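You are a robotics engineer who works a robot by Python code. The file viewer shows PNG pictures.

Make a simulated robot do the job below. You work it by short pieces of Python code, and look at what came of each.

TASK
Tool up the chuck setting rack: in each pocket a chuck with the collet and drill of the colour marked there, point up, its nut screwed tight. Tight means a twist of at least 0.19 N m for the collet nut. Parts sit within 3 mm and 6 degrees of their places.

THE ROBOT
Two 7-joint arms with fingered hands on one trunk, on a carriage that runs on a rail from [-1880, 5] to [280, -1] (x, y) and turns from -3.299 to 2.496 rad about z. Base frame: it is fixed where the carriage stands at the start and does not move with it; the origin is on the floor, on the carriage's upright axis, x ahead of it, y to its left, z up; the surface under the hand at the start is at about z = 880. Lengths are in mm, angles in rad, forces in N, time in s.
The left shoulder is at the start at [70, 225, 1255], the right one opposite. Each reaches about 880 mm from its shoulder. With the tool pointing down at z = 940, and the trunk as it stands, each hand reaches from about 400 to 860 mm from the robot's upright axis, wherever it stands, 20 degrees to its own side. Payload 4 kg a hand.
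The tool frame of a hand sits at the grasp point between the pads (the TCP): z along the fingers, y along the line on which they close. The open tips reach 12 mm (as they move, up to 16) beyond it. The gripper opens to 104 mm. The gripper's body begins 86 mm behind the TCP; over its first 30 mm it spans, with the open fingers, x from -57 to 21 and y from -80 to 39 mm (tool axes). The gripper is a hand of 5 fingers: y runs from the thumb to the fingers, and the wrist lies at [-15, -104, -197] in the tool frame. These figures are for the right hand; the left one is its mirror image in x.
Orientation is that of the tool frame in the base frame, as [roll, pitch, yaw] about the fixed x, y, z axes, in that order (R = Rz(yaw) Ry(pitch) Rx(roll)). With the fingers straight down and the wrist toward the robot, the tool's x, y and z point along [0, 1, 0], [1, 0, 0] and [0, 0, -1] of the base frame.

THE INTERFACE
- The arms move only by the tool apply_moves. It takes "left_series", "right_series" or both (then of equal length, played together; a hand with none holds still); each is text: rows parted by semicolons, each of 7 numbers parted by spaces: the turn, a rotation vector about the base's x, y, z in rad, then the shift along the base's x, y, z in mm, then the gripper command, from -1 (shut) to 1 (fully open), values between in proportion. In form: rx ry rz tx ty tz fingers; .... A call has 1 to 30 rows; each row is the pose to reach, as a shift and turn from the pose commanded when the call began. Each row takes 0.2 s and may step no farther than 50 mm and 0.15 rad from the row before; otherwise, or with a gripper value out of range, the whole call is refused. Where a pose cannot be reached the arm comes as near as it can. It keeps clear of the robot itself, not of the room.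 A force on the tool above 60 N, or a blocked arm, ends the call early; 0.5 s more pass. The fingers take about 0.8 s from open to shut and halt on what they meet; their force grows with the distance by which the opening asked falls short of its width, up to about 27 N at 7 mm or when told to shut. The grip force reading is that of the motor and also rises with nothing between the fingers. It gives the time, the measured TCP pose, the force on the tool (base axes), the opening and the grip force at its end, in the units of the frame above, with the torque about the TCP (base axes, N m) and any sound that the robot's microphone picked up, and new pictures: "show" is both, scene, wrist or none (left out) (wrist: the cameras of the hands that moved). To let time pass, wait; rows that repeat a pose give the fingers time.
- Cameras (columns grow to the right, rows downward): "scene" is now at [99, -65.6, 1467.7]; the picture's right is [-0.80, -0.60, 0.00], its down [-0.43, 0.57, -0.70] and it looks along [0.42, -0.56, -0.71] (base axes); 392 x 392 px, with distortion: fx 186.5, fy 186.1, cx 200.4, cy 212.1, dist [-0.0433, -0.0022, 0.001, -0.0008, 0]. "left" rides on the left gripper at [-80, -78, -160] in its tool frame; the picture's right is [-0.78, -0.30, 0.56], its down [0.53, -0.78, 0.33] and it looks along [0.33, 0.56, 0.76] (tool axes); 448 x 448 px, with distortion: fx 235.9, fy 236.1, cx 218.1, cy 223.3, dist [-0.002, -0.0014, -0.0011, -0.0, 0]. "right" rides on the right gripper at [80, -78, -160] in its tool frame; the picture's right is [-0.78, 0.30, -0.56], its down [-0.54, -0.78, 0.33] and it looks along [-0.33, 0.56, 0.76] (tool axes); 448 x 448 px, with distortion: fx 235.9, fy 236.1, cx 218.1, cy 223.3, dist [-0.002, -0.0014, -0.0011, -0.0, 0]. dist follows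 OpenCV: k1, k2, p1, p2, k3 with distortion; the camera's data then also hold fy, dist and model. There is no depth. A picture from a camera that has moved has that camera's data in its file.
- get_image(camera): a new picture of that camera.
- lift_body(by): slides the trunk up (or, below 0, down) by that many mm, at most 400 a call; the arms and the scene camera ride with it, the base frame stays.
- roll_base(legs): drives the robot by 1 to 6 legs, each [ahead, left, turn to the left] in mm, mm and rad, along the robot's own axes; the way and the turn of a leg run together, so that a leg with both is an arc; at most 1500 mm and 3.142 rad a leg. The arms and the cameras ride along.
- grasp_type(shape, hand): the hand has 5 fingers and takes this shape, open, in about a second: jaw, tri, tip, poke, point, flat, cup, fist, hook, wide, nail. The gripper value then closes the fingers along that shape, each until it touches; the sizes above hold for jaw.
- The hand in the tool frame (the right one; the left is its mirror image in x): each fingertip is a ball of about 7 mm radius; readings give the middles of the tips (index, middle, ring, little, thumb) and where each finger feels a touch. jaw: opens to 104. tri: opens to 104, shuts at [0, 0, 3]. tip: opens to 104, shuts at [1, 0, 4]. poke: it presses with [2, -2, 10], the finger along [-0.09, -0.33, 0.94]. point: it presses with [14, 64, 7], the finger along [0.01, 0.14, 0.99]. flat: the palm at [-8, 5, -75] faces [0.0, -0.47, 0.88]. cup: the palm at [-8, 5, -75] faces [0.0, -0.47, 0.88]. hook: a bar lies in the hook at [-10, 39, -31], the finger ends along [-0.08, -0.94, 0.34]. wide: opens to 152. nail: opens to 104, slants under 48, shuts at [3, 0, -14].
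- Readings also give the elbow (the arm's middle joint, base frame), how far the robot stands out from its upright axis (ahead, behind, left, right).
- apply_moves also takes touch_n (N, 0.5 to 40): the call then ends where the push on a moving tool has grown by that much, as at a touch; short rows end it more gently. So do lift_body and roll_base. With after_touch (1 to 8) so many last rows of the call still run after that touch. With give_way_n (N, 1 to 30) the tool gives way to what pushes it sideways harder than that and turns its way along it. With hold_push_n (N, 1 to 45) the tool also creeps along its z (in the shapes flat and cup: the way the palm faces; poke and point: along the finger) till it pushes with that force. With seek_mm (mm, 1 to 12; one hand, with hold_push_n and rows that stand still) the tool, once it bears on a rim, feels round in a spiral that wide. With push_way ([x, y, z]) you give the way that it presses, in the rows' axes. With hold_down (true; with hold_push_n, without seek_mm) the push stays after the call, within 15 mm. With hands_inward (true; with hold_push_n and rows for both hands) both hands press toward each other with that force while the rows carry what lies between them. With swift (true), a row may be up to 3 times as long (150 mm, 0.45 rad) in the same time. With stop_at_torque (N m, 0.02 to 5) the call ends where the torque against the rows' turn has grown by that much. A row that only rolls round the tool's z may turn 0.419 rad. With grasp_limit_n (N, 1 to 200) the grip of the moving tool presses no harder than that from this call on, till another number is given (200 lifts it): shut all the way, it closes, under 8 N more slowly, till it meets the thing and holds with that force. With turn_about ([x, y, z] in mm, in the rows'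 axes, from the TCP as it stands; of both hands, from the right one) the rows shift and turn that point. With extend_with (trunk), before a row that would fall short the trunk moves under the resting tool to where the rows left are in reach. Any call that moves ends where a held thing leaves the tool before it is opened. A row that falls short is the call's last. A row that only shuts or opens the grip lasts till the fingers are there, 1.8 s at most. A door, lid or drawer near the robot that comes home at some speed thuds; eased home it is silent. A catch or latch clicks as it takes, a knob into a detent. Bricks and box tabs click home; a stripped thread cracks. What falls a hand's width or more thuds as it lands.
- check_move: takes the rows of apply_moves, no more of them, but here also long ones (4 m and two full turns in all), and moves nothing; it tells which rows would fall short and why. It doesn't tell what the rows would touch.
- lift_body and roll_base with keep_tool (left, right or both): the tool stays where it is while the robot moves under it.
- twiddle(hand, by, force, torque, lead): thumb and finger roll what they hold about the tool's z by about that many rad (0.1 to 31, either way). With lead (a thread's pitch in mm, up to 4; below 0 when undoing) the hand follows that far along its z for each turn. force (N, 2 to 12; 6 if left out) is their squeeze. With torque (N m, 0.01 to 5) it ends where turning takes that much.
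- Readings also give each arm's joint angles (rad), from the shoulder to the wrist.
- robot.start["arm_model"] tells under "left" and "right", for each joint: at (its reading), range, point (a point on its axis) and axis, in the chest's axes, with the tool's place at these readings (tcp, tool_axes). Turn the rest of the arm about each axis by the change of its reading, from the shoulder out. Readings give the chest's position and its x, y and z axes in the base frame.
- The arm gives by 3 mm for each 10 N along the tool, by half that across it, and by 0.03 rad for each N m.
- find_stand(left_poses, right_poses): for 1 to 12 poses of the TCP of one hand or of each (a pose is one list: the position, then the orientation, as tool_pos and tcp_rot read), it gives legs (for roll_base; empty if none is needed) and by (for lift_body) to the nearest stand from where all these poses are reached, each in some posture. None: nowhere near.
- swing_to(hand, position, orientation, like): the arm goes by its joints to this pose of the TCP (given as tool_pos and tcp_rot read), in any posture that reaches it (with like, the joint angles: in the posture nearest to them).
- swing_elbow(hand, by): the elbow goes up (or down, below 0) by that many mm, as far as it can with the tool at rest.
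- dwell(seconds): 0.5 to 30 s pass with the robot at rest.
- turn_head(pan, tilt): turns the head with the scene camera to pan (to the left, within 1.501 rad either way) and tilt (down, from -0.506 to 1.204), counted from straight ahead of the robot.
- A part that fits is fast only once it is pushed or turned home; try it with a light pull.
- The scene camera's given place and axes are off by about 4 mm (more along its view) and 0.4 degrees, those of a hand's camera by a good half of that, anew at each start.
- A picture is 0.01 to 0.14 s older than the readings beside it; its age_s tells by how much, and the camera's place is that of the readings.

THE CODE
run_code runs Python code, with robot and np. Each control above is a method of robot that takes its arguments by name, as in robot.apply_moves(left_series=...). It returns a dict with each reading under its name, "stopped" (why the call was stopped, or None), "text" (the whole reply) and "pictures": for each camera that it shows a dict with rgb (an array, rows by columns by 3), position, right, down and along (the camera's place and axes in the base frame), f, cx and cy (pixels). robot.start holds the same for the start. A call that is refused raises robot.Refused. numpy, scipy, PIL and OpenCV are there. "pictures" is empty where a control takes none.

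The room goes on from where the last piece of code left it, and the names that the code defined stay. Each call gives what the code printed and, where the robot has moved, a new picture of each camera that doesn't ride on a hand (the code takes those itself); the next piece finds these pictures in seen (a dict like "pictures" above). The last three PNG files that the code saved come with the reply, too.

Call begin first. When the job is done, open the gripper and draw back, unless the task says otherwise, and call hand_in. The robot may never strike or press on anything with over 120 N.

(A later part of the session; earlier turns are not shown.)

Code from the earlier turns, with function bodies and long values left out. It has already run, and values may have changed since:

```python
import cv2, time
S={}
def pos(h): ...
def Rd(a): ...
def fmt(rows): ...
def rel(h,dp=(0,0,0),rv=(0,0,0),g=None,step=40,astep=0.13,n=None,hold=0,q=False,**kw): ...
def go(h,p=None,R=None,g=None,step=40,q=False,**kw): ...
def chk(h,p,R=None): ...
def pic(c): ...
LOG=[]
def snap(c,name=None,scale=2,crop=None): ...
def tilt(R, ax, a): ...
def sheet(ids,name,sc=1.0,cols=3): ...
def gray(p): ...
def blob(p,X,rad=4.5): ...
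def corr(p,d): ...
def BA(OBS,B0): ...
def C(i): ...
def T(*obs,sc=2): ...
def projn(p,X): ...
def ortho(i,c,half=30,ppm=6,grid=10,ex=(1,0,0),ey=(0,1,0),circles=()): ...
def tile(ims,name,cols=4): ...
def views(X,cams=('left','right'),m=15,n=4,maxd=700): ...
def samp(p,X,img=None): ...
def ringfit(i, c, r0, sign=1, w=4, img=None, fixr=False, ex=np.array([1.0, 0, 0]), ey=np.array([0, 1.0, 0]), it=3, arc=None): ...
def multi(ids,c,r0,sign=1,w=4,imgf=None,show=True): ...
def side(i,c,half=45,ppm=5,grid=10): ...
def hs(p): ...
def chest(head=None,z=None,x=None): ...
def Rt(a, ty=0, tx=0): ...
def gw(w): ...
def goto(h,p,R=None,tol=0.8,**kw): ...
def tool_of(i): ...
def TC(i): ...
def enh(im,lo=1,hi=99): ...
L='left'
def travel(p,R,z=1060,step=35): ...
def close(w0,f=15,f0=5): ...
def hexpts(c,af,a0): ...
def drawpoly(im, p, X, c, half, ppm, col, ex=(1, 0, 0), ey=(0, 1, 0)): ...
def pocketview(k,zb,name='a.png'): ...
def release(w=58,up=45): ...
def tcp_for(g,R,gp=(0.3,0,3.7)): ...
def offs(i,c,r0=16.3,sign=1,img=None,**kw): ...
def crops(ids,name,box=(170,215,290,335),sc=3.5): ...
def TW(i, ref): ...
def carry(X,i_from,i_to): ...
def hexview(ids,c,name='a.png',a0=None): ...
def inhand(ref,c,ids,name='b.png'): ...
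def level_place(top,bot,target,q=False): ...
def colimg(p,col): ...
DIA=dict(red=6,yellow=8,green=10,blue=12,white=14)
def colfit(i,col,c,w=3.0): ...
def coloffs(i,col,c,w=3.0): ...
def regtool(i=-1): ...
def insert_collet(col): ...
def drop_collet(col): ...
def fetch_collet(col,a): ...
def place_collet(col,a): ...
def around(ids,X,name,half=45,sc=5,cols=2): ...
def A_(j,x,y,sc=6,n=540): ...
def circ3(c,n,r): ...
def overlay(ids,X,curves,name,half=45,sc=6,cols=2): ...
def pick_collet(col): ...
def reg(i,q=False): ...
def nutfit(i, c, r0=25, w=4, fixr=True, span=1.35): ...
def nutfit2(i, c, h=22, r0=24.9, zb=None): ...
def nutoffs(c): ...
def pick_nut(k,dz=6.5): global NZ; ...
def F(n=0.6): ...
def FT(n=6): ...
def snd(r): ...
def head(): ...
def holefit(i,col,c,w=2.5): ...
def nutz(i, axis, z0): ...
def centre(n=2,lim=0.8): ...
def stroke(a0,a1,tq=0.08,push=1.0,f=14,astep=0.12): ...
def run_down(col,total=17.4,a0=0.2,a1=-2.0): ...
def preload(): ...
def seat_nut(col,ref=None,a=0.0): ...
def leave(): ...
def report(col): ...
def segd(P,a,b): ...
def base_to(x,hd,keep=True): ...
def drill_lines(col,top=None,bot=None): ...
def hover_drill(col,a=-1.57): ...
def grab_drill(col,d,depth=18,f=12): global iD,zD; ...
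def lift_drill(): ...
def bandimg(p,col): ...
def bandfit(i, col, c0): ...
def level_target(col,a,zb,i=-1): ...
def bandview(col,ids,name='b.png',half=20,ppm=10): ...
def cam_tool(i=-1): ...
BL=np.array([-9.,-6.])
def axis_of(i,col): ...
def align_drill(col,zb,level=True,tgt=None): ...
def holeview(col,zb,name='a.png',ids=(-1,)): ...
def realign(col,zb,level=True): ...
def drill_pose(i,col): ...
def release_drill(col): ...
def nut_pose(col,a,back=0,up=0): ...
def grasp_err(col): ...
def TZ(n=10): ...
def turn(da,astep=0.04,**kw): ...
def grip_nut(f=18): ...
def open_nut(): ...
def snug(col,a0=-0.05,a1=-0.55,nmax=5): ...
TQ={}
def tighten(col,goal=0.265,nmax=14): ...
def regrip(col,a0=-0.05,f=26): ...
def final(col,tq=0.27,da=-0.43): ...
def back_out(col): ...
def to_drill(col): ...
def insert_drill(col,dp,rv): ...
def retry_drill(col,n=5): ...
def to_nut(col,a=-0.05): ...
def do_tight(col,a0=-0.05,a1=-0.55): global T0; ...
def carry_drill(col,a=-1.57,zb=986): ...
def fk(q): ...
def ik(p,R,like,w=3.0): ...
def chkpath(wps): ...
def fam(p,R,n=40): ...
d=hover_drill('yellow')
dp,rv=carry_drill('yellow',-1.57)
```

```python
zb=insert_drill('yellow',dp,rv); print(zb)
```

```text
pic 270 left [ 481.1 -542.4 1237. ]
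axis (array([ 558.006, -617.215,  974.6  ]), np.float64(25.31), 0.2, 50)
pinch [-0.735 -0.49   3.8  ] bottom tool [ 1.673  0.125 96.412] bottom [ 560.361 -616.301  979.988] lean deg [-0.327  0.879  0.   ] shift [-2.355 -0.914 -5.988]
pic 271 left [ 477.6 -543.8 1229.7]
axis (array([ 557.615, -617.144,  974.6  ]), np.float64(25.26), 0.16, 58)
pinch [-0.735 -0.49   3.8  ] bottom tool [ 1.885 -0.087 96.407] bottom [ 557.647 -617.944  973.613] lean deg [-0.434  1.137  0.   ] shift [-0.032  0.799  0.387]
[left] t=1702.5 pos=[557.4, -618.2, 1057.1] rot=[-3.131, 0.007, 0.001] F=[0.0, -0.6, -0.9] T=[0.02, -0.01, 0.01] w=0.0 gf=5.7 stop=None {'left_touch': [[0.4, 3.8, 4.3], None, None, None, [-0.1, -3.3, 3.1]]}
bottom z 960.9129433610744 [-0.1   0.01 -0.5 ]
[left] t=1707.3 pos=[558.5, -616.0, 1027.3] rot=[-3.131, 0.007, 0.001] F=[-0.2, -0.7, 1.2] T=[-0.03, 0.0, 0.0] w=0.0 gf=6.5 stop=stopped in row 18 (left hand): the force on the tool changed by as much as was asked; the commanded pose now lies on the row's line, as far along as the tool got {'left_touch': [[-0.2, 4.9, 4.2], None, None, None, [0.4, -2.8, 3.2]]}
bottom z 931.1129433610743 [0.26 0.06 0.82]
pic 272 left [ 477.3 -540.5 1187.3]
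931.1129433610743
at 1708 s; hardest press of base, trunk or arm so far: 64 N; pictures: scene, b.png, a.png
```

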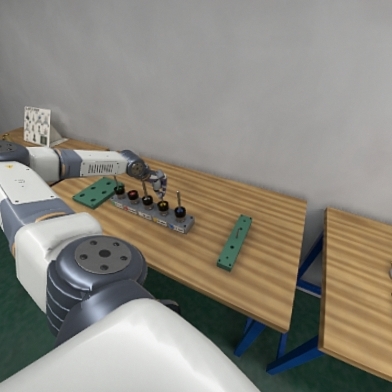

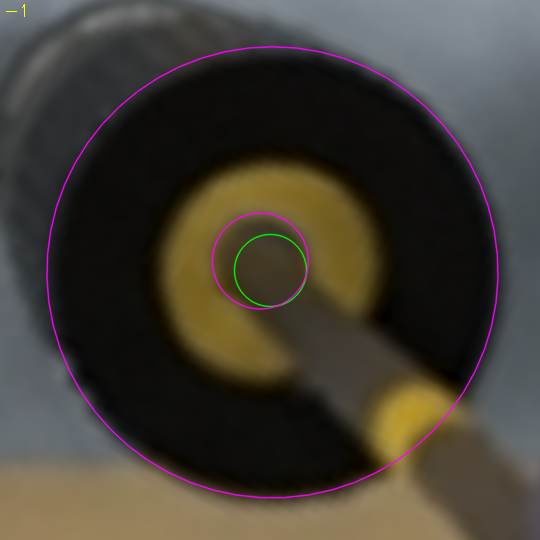

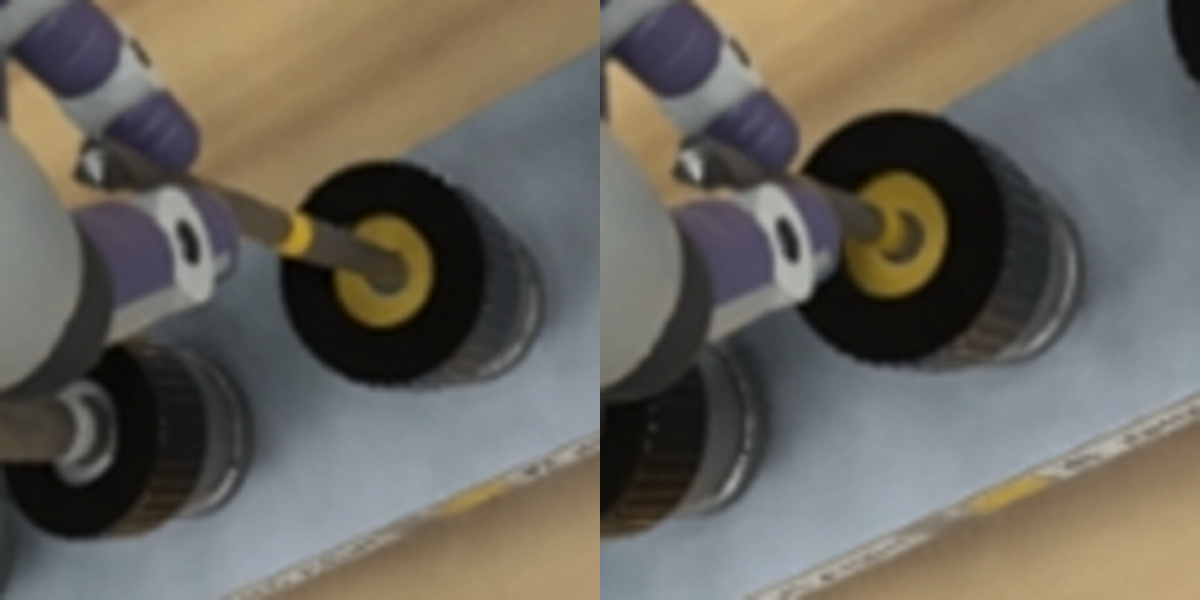

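```python
release_drill('yellow')
to_nut('yellow',-0.08)
print(S['left_elbow'])
```

```text
push [0.18, 0.26, 1.79] [ 558.3 -615.8 1026.8]
pic 273 left [ 477.5 -541.6 1229.9]
reg 273 ['r2', 'r3', 'r4'] [-1.157  0.007  1.237] 0.76
[614.9, -178.8, 1283.7] [1.614, 1.997, -2.11, 2.101, 0.375, -1.22, 2.641]
pic 274 left [ 484.9 -531.3 1169.4]
reg 274 ['p1', 'p2', 'p3', 'p4', 'r2', 'r4'] [0.006 0.724 0.197] 1.04
axis (array([ 557.874, -617.433,  974.6  ]), np.float64(25.51), 0.2, 61) err [ -3.238 -60.115 -25.673]
pic 275 left [ 481.1 -557.9 1147. ]
axis (array([ 557.911, -617.189,  974.6  ]), np.float64(25.48), 0.16, 57) err [  0.431 -33.112  -3.411]
[left] t=1727.3 pos=[559.3, -616.0, 966.2] rot=[3.135, 0.573, 1.48] F=[-0.7, -0.6, -0.5] T=[0.01, 0.05, 0.0] w=62.8 gf=0.0 stop=None {}
pic 276 left [ 482.  -591.2 1144.6]
axis (array([ 558.147, -617.258,  974.6  ]), np.float64(25.34), 0.18, 41) err [-0.375 -0.131 -0.087]
[1.63, 1.782, -2.18, 1.892, 0.424, -1.159, 2.724]
[605.0, -246.9, 1287.6]
at 1727 s; hardest press of base, trunk or arm so far: 64 N; pictures: scene, b.png, a.png
```

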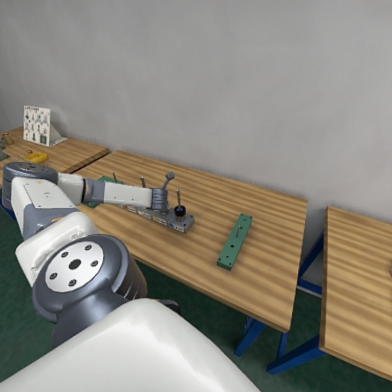

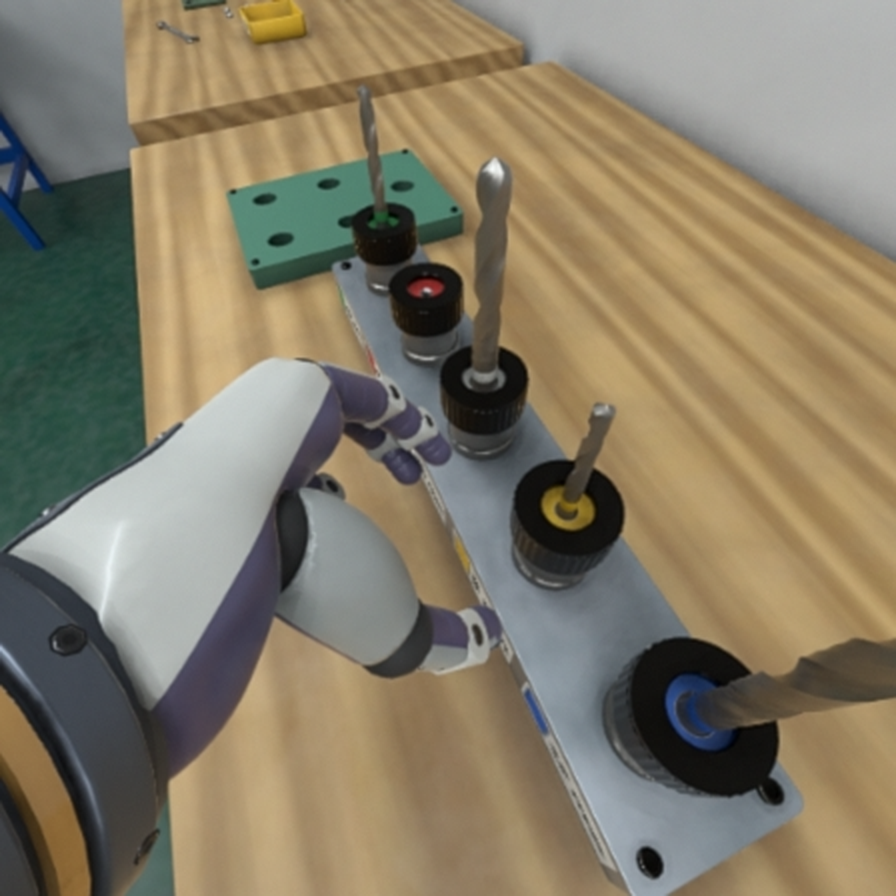

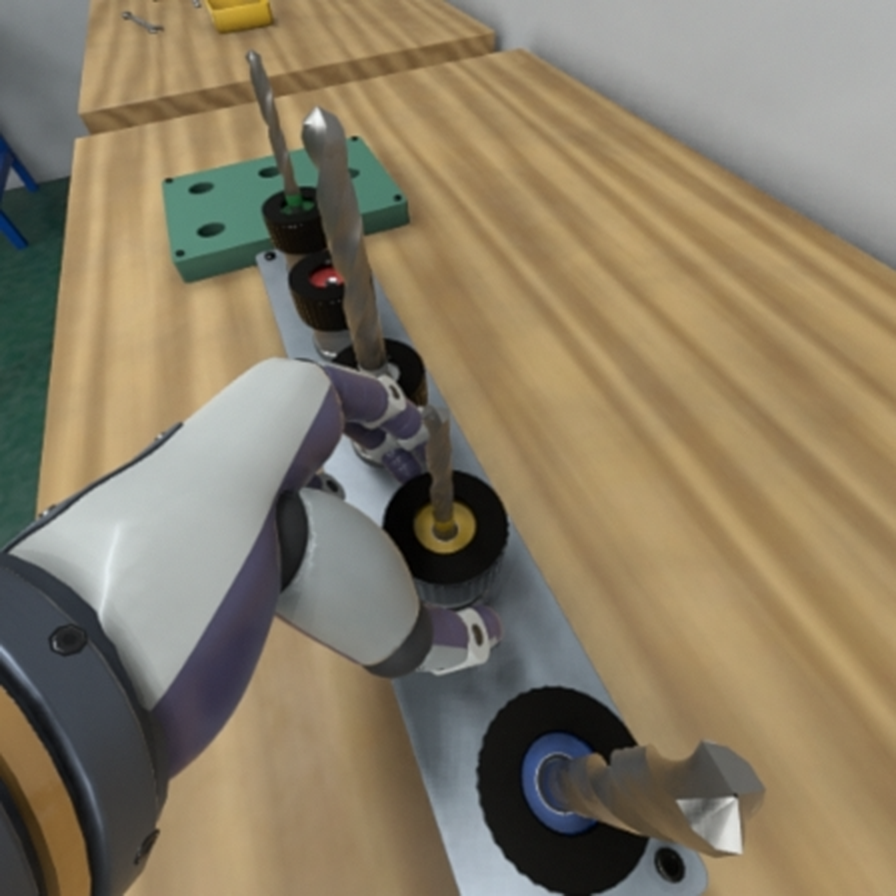

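```python
T0,_=TZ(12); print('zero',round(T0,3))
snug('yellow',-0.08,-0.52)
snap(L,'b.png')
regrip('yellow',-0.08)
r,t=final('yellow',da=-0.43); TQ['yellow']=t; print(S['left_joint angles'])
snap(L); crops([-2,-1],'a.png',(160,190,290,330),4.5)
```

```text
zero -0.001
grip 40.4 [[-8.2, 23.0, 3.7], [8.3, 23.6, 3.6], None, None, [0.4, -23.6, 2.7]] [0.67 0.35 0.57]
yellow None [] a -0.512 turned 17.83 torque 0.04 [ 0.7 -0.7 -0.1]
pic 277 left [ 481.9 -589.6 1144.3]
axis (array([ 557.972, -617.236,  974.6  ]), np.float64(25.3), 0.16, 40) err [-0.471  0.135 -0.794]
grip 40.9 [[-8.0, 22.7, 3.3], [9.6, 24.1, 4.6], None, None, [-0.1, -23.7, 3.1]] [-0.29 -0.54  0.31]
yellow None [] a -0.521 turned 18.26 torque 0.045 [-0.1 -0.4  0.3]
pic 278 left [ 482.2 -591.4 1144.4]
axis (array([ 558.049, -617.281,  974.6  ]), np.float64(25.33), 0.15, 42) err [ 0.215  0.745 -0.666]
grip 40.1 [[-7.6, 22.6, 2.6], [8.3, 23.3, 3.7], None, None, [0.4, -25.2, 1.7]] [ 0.18 -0.17  0.06]
yellow stopped in row 11 (left hand): the torque grew by the amount asked; the commanded pose is now the measured one [] a -0.366 turned 18.55 torque 0.05 [-0.2 -0.6  0.2]
pic 279 left [ 491.3 -572.5 1142.8]
pic 280 left [ 482.1 -591.6 1144.7]
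axis (array([ 557.879, -617.416,  974.6  ]), np.float64(25.19), 0.2, 37) err [ 0.672  0.84  -0.356]
grip 38.9 [[-9.1, 22.7, 3.9], [8.0, 23.4, 4.5], None, None, [-1.2, -24.0, 2.9]] [-0.33  0.48  0.14]
before 0.001 [0.  0.8 0.1]
yellow stopped in row 21 (left hand): the torque grew by the amount asked; the commanded pose is now the measured one [] turned by 0.26 end reading 0.24 held 0.278 [-0.7  0.6  0.4] [[-7.8, 22.7, 3.1], [8.5, 24.6, 4.2], None, None, [-1.1, -25.1, 2.6]] 26.0
[1.649, 1.878, -2.199, 1.869, 0.356, -0.89, 2.508]
pic 281 left [ 490.5 -574.  1142.5]
at 1795 s; hardest press of base, trunk or arm so far: 64 N; pictures: scene, b.png, a.png
```

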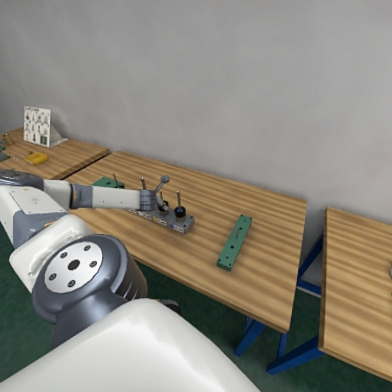

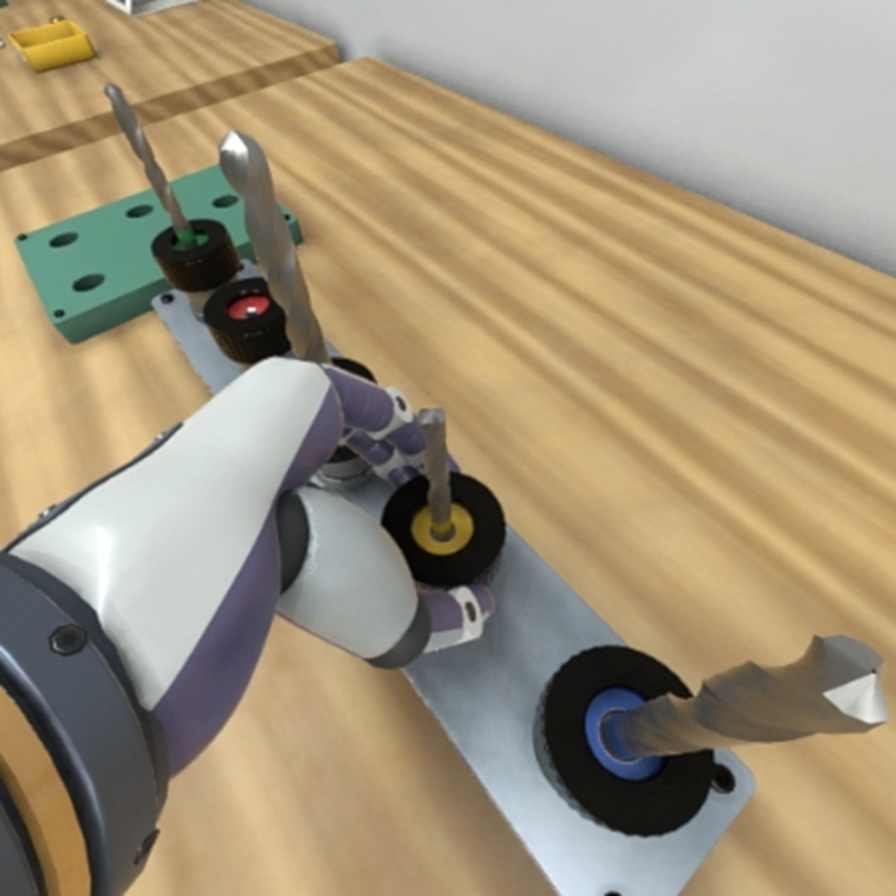

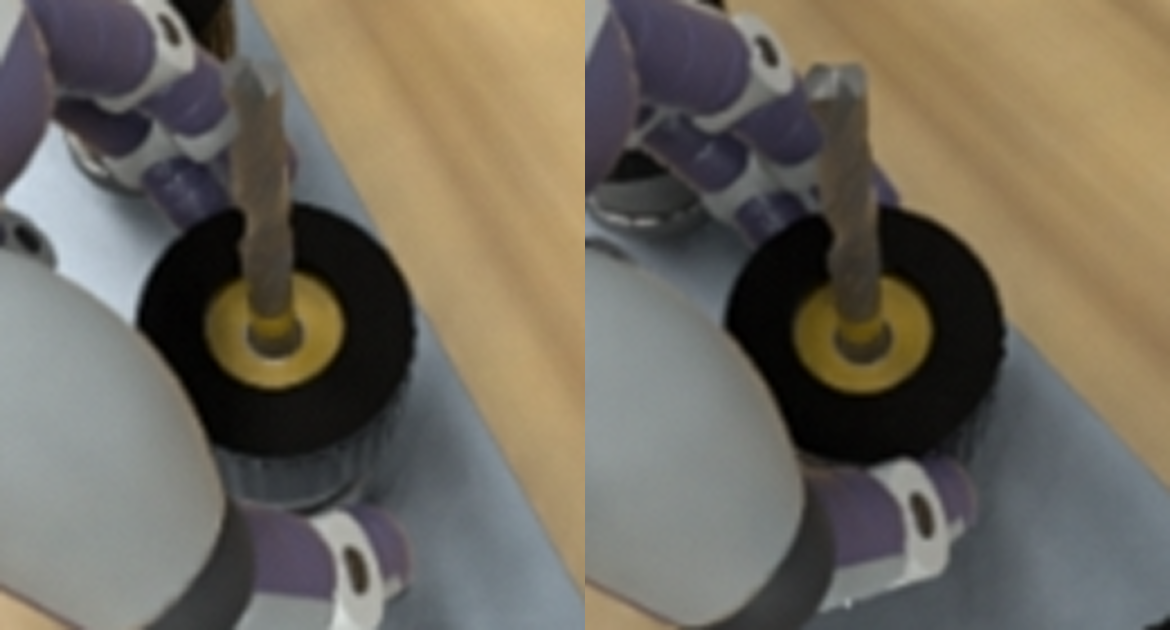

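```python
open_nut(); turn(-0.12-head(),0.12)
back_out('yellow'); print(pos(L),S['left_elbow'],S['left_joint angles'])
d=to_drill('red'); print(d); snap(L,'b.png')
```

```text
[ 571.6 -506.1 1066.9] [609.8, -90.8, 1298.1] [1.571, 2.251, -1.864, 2.286, 0.511, -1.241, 2.382]
[left] t=1810.5 pos=[299.8, -559.8, 1139.8] rot=[3.139, 0.007, 0.005] F=[0.0, -0.3, 0.0] T=[0.01, -0.02, 0.01] w=31.4 gf=0.0 stop=None {}
elbow [589.7, -289.3, 1325.8] [1.0, 1.681, -0.918, 2.313, 1.089, -1.299, 1.164]
[left] t=1814.5 pos=[207.8, -638.1, 996.2] rot=[3.141, -0.005, 0.002] F=[0.2, -0.1, 0.4] T=[-0.03, -0.01, -0.02] w=31.4 gf=0.1 stop=None {}
elbow [508.3, -389.1, 1218.3] [0.857, 1.185, -1.072, 1.981, 0.656, -1.288, 1.278]
pic 282 left [ 126.  -559.6 1155. ]
reg 282 ['r3', 'r4', 's3', 's4'] [-0.522 -1.501 -0.533] 0.59
tool [ 206.756 -638.583  995.688] off [  0.244   1.983 -21.688]
[  0.244   1.983 -21.688]
pic 283 left [ 126.  -559.6 1155. ]
at 1815 s; hardest press of base, trunk or arm so far: 64 N; pictures: scene, a.png, b.png
```

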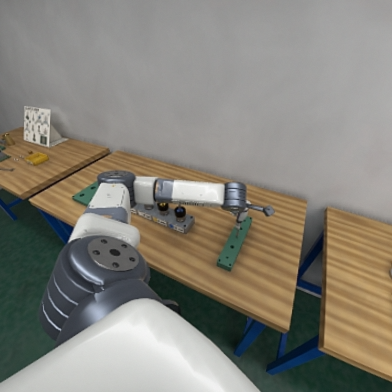

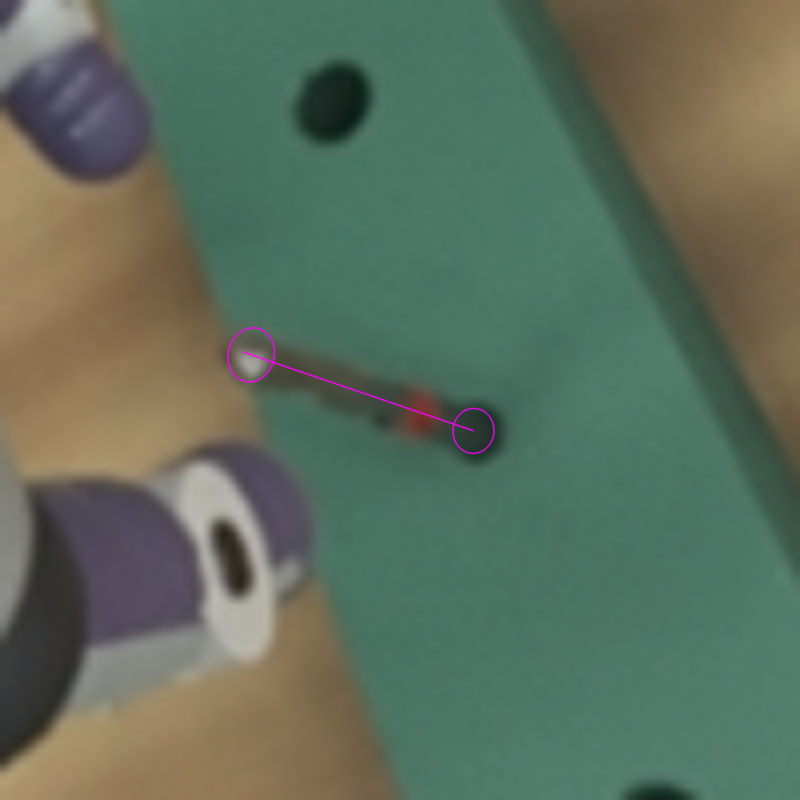

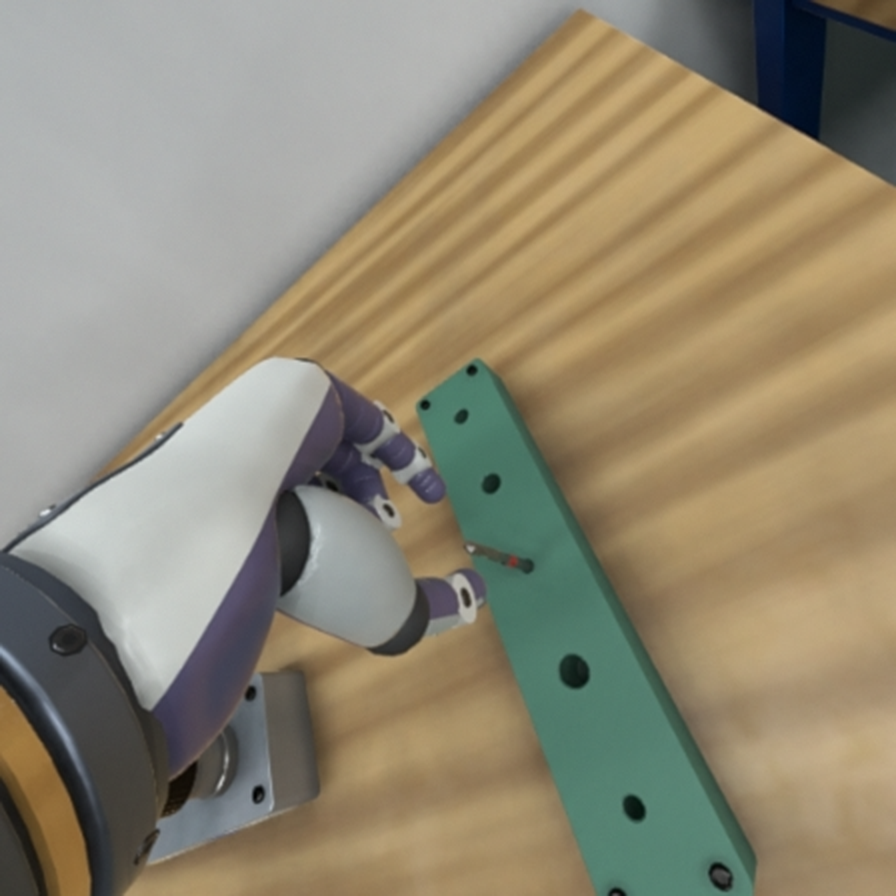

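```python
grab_drill('red',d,f=5)
print(S['left_elbow'])
lift_drill(); print(S['left_touch'],S['left_grip_width'],S['left_grasp_force'])
```

```text
pic 284 left [ 127.8 -558.5 1114.4]
reg 284 ['r4', 's3', 's4'] [-1.774 -0.642  0.424] 0.95
off [-0.06  -0.105 17.983]
[left] t=1818.7 pos=[207.7, -634.7, 956.5] rot=[3.141, -0.005, 0.002] F=[-0.5, 0.6, 0.9] T=[0.0, -0.02, -0.01] w=4.5 gf=2.8 stop=None {'left_touch': [[0.0, 2.7, 3.4], None, None, None, [0.6, -3.2, 3.4]]}
[left] t=1819.5 pos=[207.6, -634.9, 956.5] rot=[3.141, -0.003, 0.002] F=[0.0, 0.1, -0.1] T=[-0.03, -0.01, -0.02] w=3.2 gf=5.4 stop=None {'left_touch': [[-0.8, 2.8, 4.1], None, None, None, [1.3, -2.7, 2.7]]}
[[-1.4, 8.0, 4.0], [7.5, -3.3, -55.9], [24.6, -5.3, -62.8], [35.6, -5.6, -69.0], [0.4, -9.0, 3.0]] [0.23, -0.13, 0.15]
pic 285 left [ 127.8 -558.5 1114.4]
reg 285 ['r4', 's3', 's4'] [-1.731 -0.649  0.203] 0.98
tcp [ 207.493 -636.462  955.737]
[507.8, -388.9, 1203.0]
[left] t=1820.8 pos=[208.3, -636.4, 967.8] rot=[3.141, -0.005, 0.002] F=[0.3, -0.5, -0.3] T=[0.0, -0.01, 0.01] w=3.2 gf=5.3 stop=None {'left_touch': [[-0.2, 2.0, 4.0], None, None, None, [1.1, -2.8, 2.6]]}
[0.16, 0.14, -0.04]
[left] t=1822.9 pos=[207.9, -635.1, 1000.6] rot=[3.141, -0.005, 0.002] F=[-0.3, 0.1, -0.3] T=[-0.02, 0.03, -0.03] w=3.2 gf=4.7 stop=None {'left_touch': [[-0.1, 2.9, 3.4], None, None, None, [1.5, -3.5, 2.4]]}
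[0.13, 0.32, 0.14] [[-1.4, 8.0, 4.0], [8.1, -3.0, -57.1], [24.6, -5.3, -62.8], [35.6, -5.6, -69.0], [0.4, -9.0, 3.0]]
pic 286 left [ 127.6 -558.  1160.8]
reg 286 ['r3', 'r4', 's3', 's4'] [-0.948 -1.19  -0.675] 0.75
[[-0.1, 2.9, 3.4], None, None, None, [1.5, -3.5, 2.4]] 3.2 4.7
at 1823 s; hardest press of base, trunk or arm so far: 64 N; pictures: scene, a.png
```

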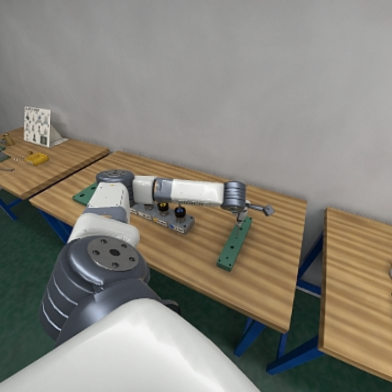

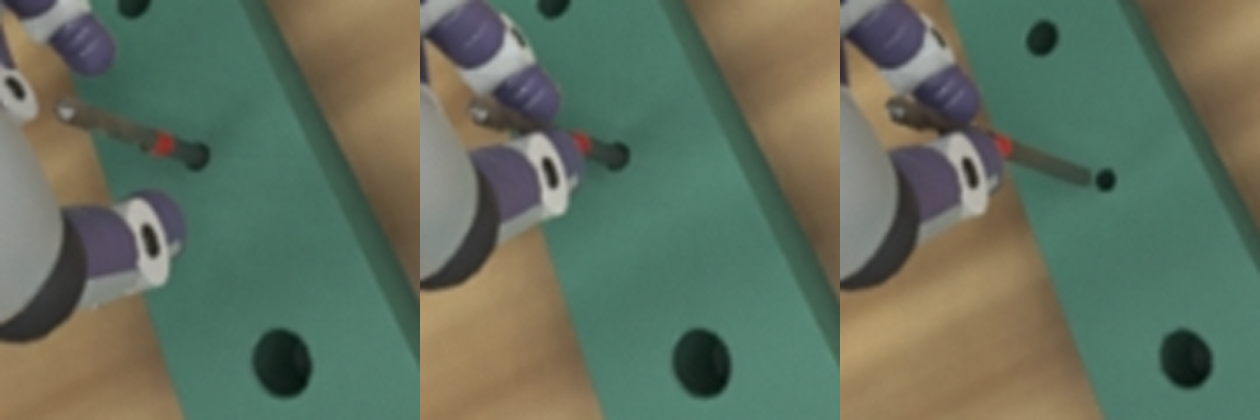

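```python
BL[:]=0
dp,rv=carry_drill('red',-1.57); print(dp,rv,S['left_touch'],S['left_elbow'],S['left_joint angles']); snap(L,'b.png')
```

```text
[610.6, -124.9, 1346.8] [-1.2, 6.4, 3.9] [0.2, -9.4, 2.4]
[left] t=1837.4 pos=[738.7, -617.1, 1055.8] rot=[-3.14, 0.002, 0.002] F=[0.0, -0.6, 0.6] T=[0.0, -0.02, 0.0] w=1.7 gf=5.0 stop=None {'left_touch': [[0.2, 3.7, 3.3], None, None, None, [1.4, -2.7, 2.5]]}
pic 287 left [ 658.4 -539.9 1216.3]
axis (array([ 738.453, -617.372,  974.6  ]), np.float64(25.4), 0.17, 61)
pinch [-0.35 -1.05  3.8 ] bottom tool [ 2.988  1.586 72.104] bottom [ 742.472 -618.677  985.172] lean deg [2.22  2.677 0.   ] shift [-0.648 -1.491 -5.111]
[-0.648 -1.491 -5.111] [0.039 0.047 0.   ] [[0.5, 3.2, 4.0], None, None, None, [0.4, -2.5, 2.8]] [607.8, -237.3, 1319.1] [1.351, 1.833, -1.653, 1.002, 2.14, -0.787, -0.604]
pic 288 left [ 658.4 -539.9 1216.3]
at 1838 s; hardest press of base, trunk or arm so far: 64 N; pictures: scene, b.png
```

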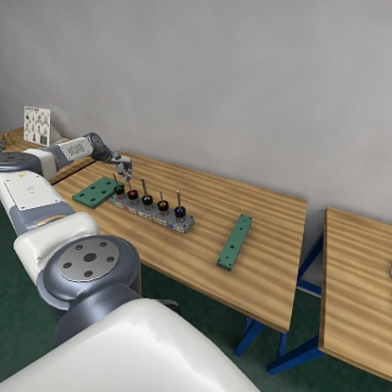

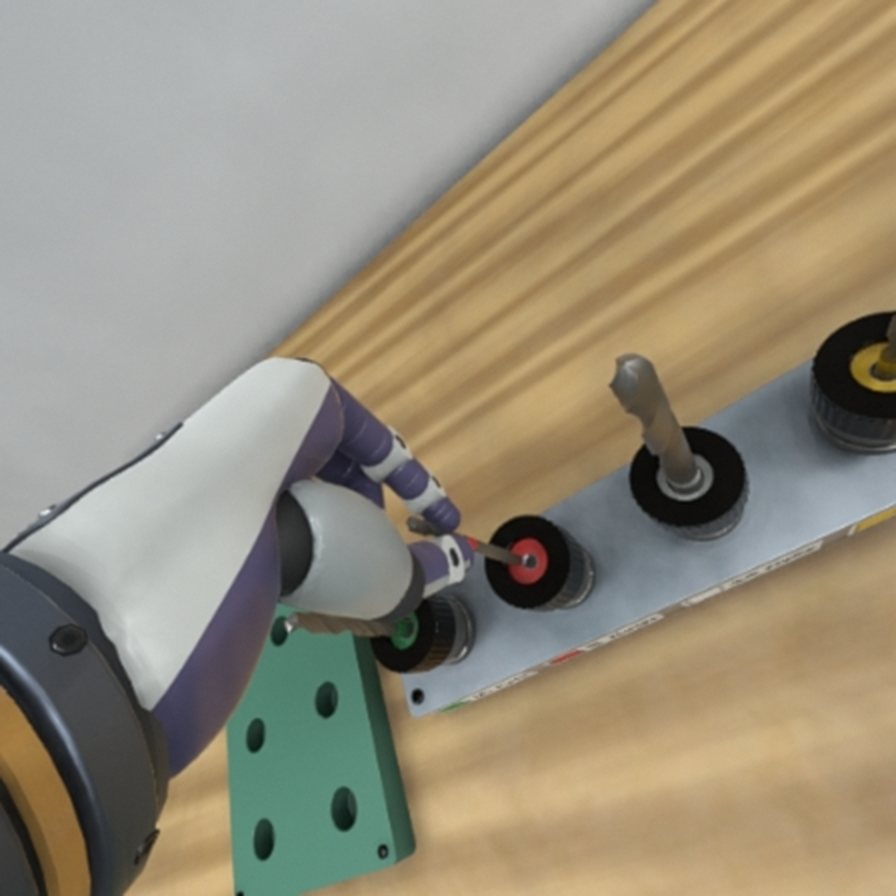

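```python
crops([285,286,288],'a.png',(195,245,285,305),5)
```

```text
at 1838 s; hardest press of base, trunk or arm so far: 64 N; pictures: a.png
```

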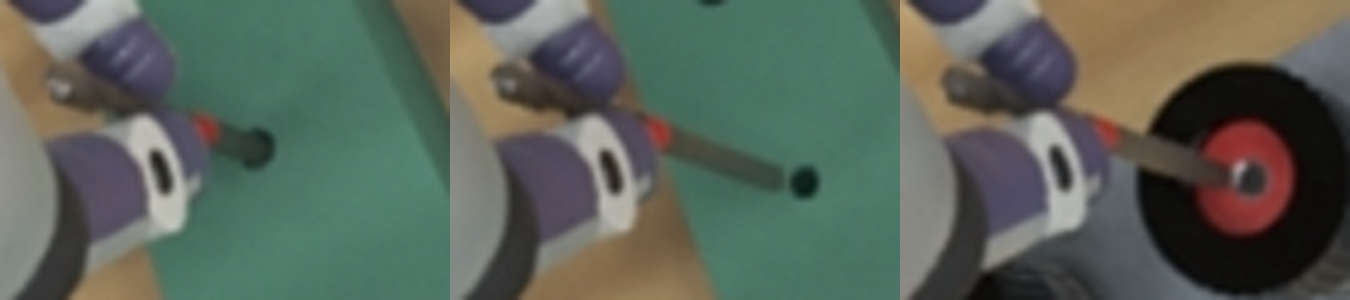

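```python
def sil(p,a,b,r,box,sc=6):
    n=(b-a)/np.linalg.norm(b-a)
    pts=np.r_[circ3(a,n,r),circ3(b,n,r)]
    uv=(projn(p,pts)-np.array(box[:2])+.5)*sc-.5
    h=cv2.convexHull(np.round(uv*16).astype(np.int32))
    m=np.zeros(((box[3]-box[1])*sc,(box[2]-box[0])*sc),np.uint8); cv2.fillConvexPoly(m,h,255,cv2.LINE_AA,4)
    m=cv2.resize(m.astype(np.float32)/255,(box[2]-box[0],box[3]-box[1]),interpolation=cv2.INTER_AREA)
    return cv2.GaussianBlur(m,(0,0),0.7)
box=(242,266,264,288)
im=np.asarray(LOG[286]['rgb']).astype(float)[box[1]:box[3],box[0]:box[2]]
gm=(im[...,1]-im[...,0])
bg=np.median(np.r_[gm[0,8:],gm[-1,:12]]); fg=np.percentile(gm,10); print(bg,fg)
M=np.clip((bg-gm)/(bg-fg),0,1)
pT=C(TC(286))
from scipy.optimize import minimize
for zb_ in (70,72.2,74):
    def cost(v):
        return np.sum((sil(pT,np.array([v[2],v[3],3.8]),np.array([v[0],v[1],zb_]),3.0,box)-M)[:,:21]**2)+0.3*((v[2]+0.35)**2+(v[3]+0.5)**2)
    r_=minimize(cost,[1,0,-0.3,-0.5],method='Nelder-Mead',options=dict(initial_simplex=np.array([1,0,-0.3,-0.5])+np.r_[np.zeros((1,4)),np.eye(4)*1.0],xatol=0.02,fatol=1e-3)); print(zb_,r_.x.round(2),round(r_.fun,2))
    if zb_==72.2: vfit=r_.x
# tip position
def drawd(i,v,box=(195,245,285,305),sc=7):
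    im=cv2.resize(np.asarray(LOG[i]['rgb']).astype(np.uint8)[box[1]:box[3],box[0]:box[2]],None,fx=sc,fy=sc,interpolation=cv2.INTER_CUBIC)
    a=np.array([v[2],v[3],3.8]); b=np.array([v[0],v[1],72.2]); n=(b-a)/np.linalg.norm(b-a); p=C(TC(i))
    for cv_ in (circ3(b,n,3),circ3(a-n*20.3,n,3),np.array([a-n*22,b]),circ3(a+n*19.4,n,3)):
        uv=(projn(p,cv_)-np.array(box[:2])+.5)*sc-.5
        cv2.polylines(im,[np.round(uv*16).astype(np.int32)],False,(255,0,255),1,cv2.LINE_AA,4)
    return im
tile([drawd(286,vfit),drawd(288,vfit)],'a.png',2)
```

```text
43.0 12.0
70 [-1.87 -2.87 -0.54 -0.41] 5.32
72.2 [-1.1  -2.15 -0.52 -0.34] 5.31
74 [-0.49 -1.58 -0.57 -0.29] 5.31
at 1838 s; hardest press of base, trunk or arm so far: 64 N; pictures: a.png
```

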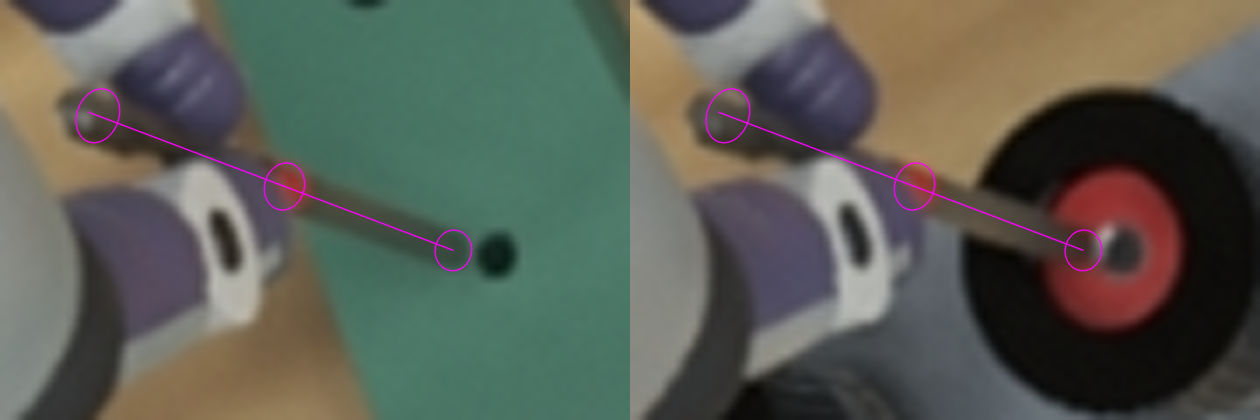

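```python
drill_pose_band=drill_pose
VR=np.array([-1.0,-1.9,-0.5,-0.35])
def drill_pose(i,col):
    g=np.array([VR[2],VR[3],3.8]); b=np.array([VR[0],VR[1],72.2]); n=(b-g)/np.linalg.norm(b-g); return g,n,b
dp,rv=realign('red',980); print(dp,rv)
rel(L,dp,rv,n=3,hold=2,q=True)
dp,rv=realign('red',974,False); assert np.linalg.norm(dp[:2])<3.5
rel(L,dp,n=3,hold=2,q=True,touch_n=2)
dp,rv=realign('red',974,False); holeview('red',974-dp[2],'b.png'); print(dp,F())
tile([drawd(-2,VR),drawd(-1,VR)],'a.png',2)
```

```text
pic 289 left [ 658.4 -539.9 1216.3]
axis (array([ 738.422, -617.374,  974.6  ]), np.float64(25.4), 0.22, 61)
pinch [-0.5  -0.35  3.8 ] bottom tool [-1.  -1.9 72.2] bottom [ 738.497 -615.19   985.062] lean deg [-1.278 -0.544 -0.   ] shift [-0.761 -0.573 -5.03 ]
[-0.761 -0.573 -5.03 ] [-0.022 -0.009 -0.   ]
pic 290 left [ 656.6 -538.8 1208.4]
axis (array([ 738.654, -617.339,  974.6  ]), np.float64(25.34), 0.18, 57)
pinch [-0.5  -0.35  3.8 ] bottom tool [-1.  -1.9 72.2] bottom [ 738.904 -617.761  979.414] lean deg [-0.237  0.021  0.   ] shift [-0.25   0.422 -5.414]
pic 291 left [ 657.2 -537.9 1203.6]
axis (array([ 738.936, -617.442,  974.6  ]), np.float64(25.41), 0.2, 60)
pinch [-0.5  -0.35  3.8 ] bottom tool [-1.  -1.9 72.2] bottom [ 738.88  -616.967  974.305] lean deg [-0.277 -0.057 -0.   ] shift [ 0.056 -0.476 -0.305]
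[ 0.056 -0.476 -0.305] [-0.43 -0.48 -0.81]
at 1841 s; hardest press of base, trunk or arm so far: 64 N; pictures: scene, b.png, a.png
```

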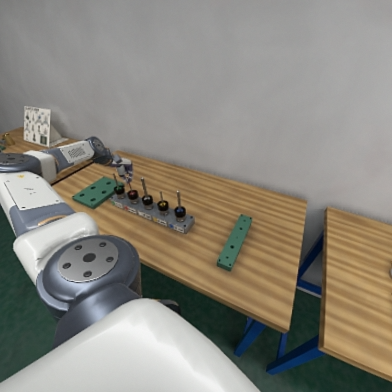

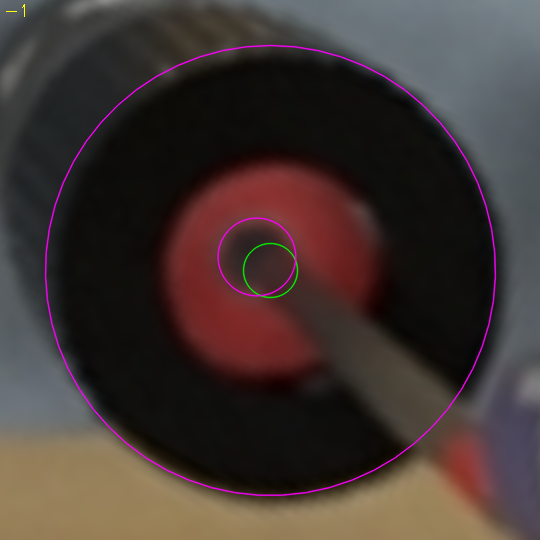

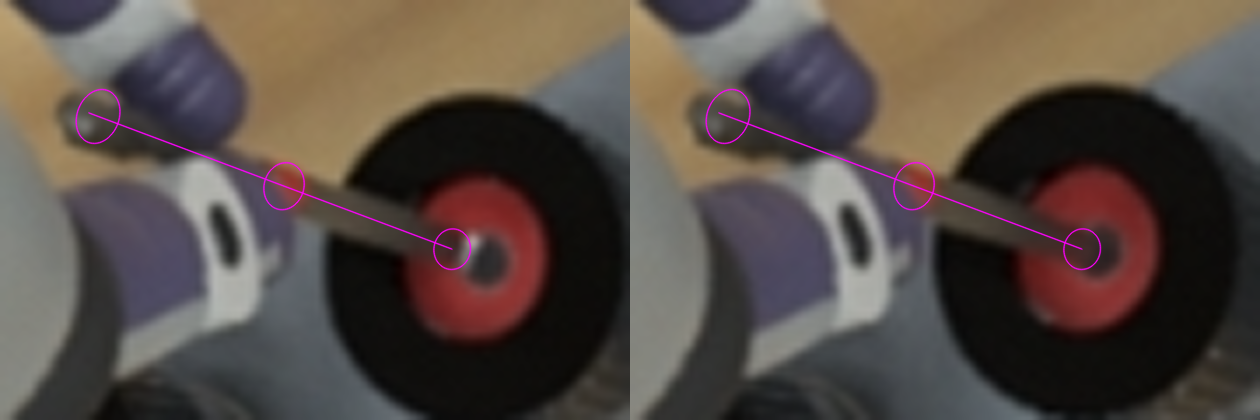

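```python
z0=pos(L)[2]; zb0=974-dp[2]
r=rel(L,[0,-0.4,-12],step=1.2,touch_n=1.8); zb=zb0+pos(L)[2]-z0; f=F(); print('bottom z',zb,f)
snap(L)
tile([drawd(-2,VR),drawd(-1,VR)],'a.png',2)
```

```text
[left] t=1843.6 pos=[737.8, -617.2, 1034.4] rot=[3.125, -0.007, 0.005] F=[0.2, -0.2, -0.3] T=[0.04, -0.04, 0.0] w=1.9 gf=5.0 stop=None {'left_touch': [[0.3, 2.7, 4.3], None, None, None, [1.2, -2.5, 3.4]]}
bottom z 961.8052641981599 [ 0.15  0.05 -0.12]
pic 292 left [ 655.3 -538.6 1191.5]
at 1844 s; hardest press of base, trunk or arm so far: 64 N; pictures: scene, a.png
```

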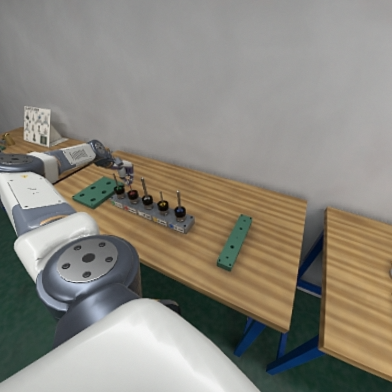

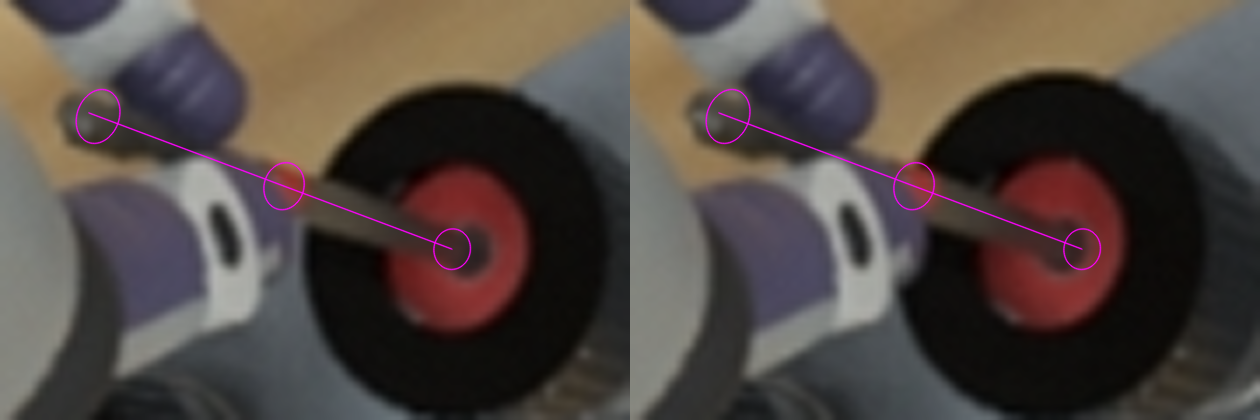

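```python
r=rel(L,[0.4,0,-(zb-926)],step=2,touch_n=1.8); zb=zb0+pos(L)[2]-z0; print('bottom z',zb,F())
snap(L)
tile([drawd(-2,VR),drawd(-1,VR)],'a.png',2)
```

```text
[left] t=1848.6 pos=[738.5, -617.2, 1001.8] rot=[3.122, -0.006, 0.005] F=[0.2, 1.0, 0.5] T=[0.02, -0.03, 0.01] w=2.0 gf=5.1 stop=stopped in row 18 (left hand): the force on the tool changed by as much as was asked; the commanded pose now lies on the row's line, as far along as the tool got {'left_touch': [[1.2, 3.0, 4.2], None, None, None, [0.7, -2.6, 3.2]]}
bottom z 929.2052641981597 [-0.59 -0.04  0.52]
pic 293 left [ 657.  -538.2 1157.5]
at 1849 s; hardest press of base, trunk or arm so far: 64 N; pictures: scene, a.png
```

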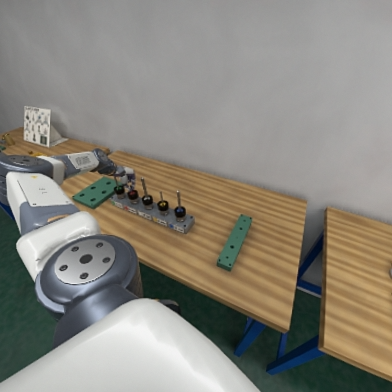

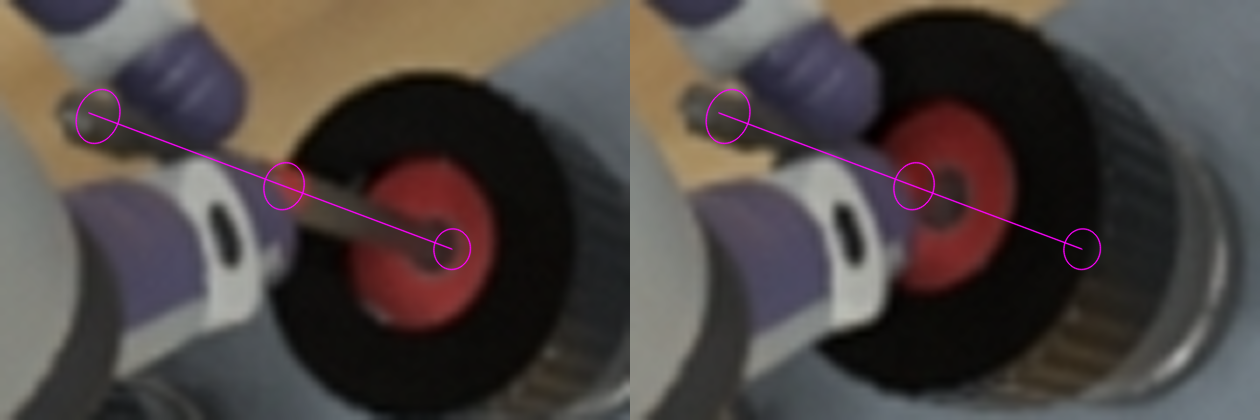

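```python
drill_pose=drill_pose_band
release_drill('red')
rel(L,[0,0,1135-pos(L)[2]],step=25,q=True)
for dx in (0,100,170):
    for a in (-0.08,-0.52):
        p_,R_=nut_pose('red',a,0,0)
        q=ik(np.array(p_)-[dx,0,0],R_,np.array([1.63, 1.782, -2.18, 1.892, 0.424, -1.159, 2.724]),w=0.5); print(dx,a,q.round(2),fk(q)[2][3].round(0))
snap(L,'a.png')
```

```text
push [-0.28, 0.24, 2.58] [ 738.5 -617.1  999.1]
pic 294 left [ 656.2 -536.6 1202.3]
reg 294 ['p3', 'r2'] [-0.012 -0.952  0.322] 0.62
0 -0.08 [ 1.58  1.88 -2.15  1.43  0.58 -0.66  2.42] [ 611. -217. 1294.]
0 -0.52 [ 1.08  1.83 -1.94  1.26  0.38 -0.04  2.55] [ 606. -238. 1332.]
100 -0.08 [ 1.61  1.87 -2.16  1.72  0.45 -0.94  2.6 ] [ 610. -221. 1291.]
100 -0.52 [ 1.42  1.93 -2.05  1.62  0.44 -0.41  2.32] [ 614. -199. 1312.]
170 -0.08 [ 1.63  1.79 -2.19  1.87  0.42 -1.13  2.74] [ 604. -246. 1290.]
170 -0.52 [ 1.52  1.92 -2.11  1.81  0.34 -0.63  2.41] [ 613. -202. 1300.]
pic 295 left [ 656.7 -537.  1293.5]
at 1855 s; hardest press of base, trunk or arm so far: 64 N; pictures: scene, a.png
```

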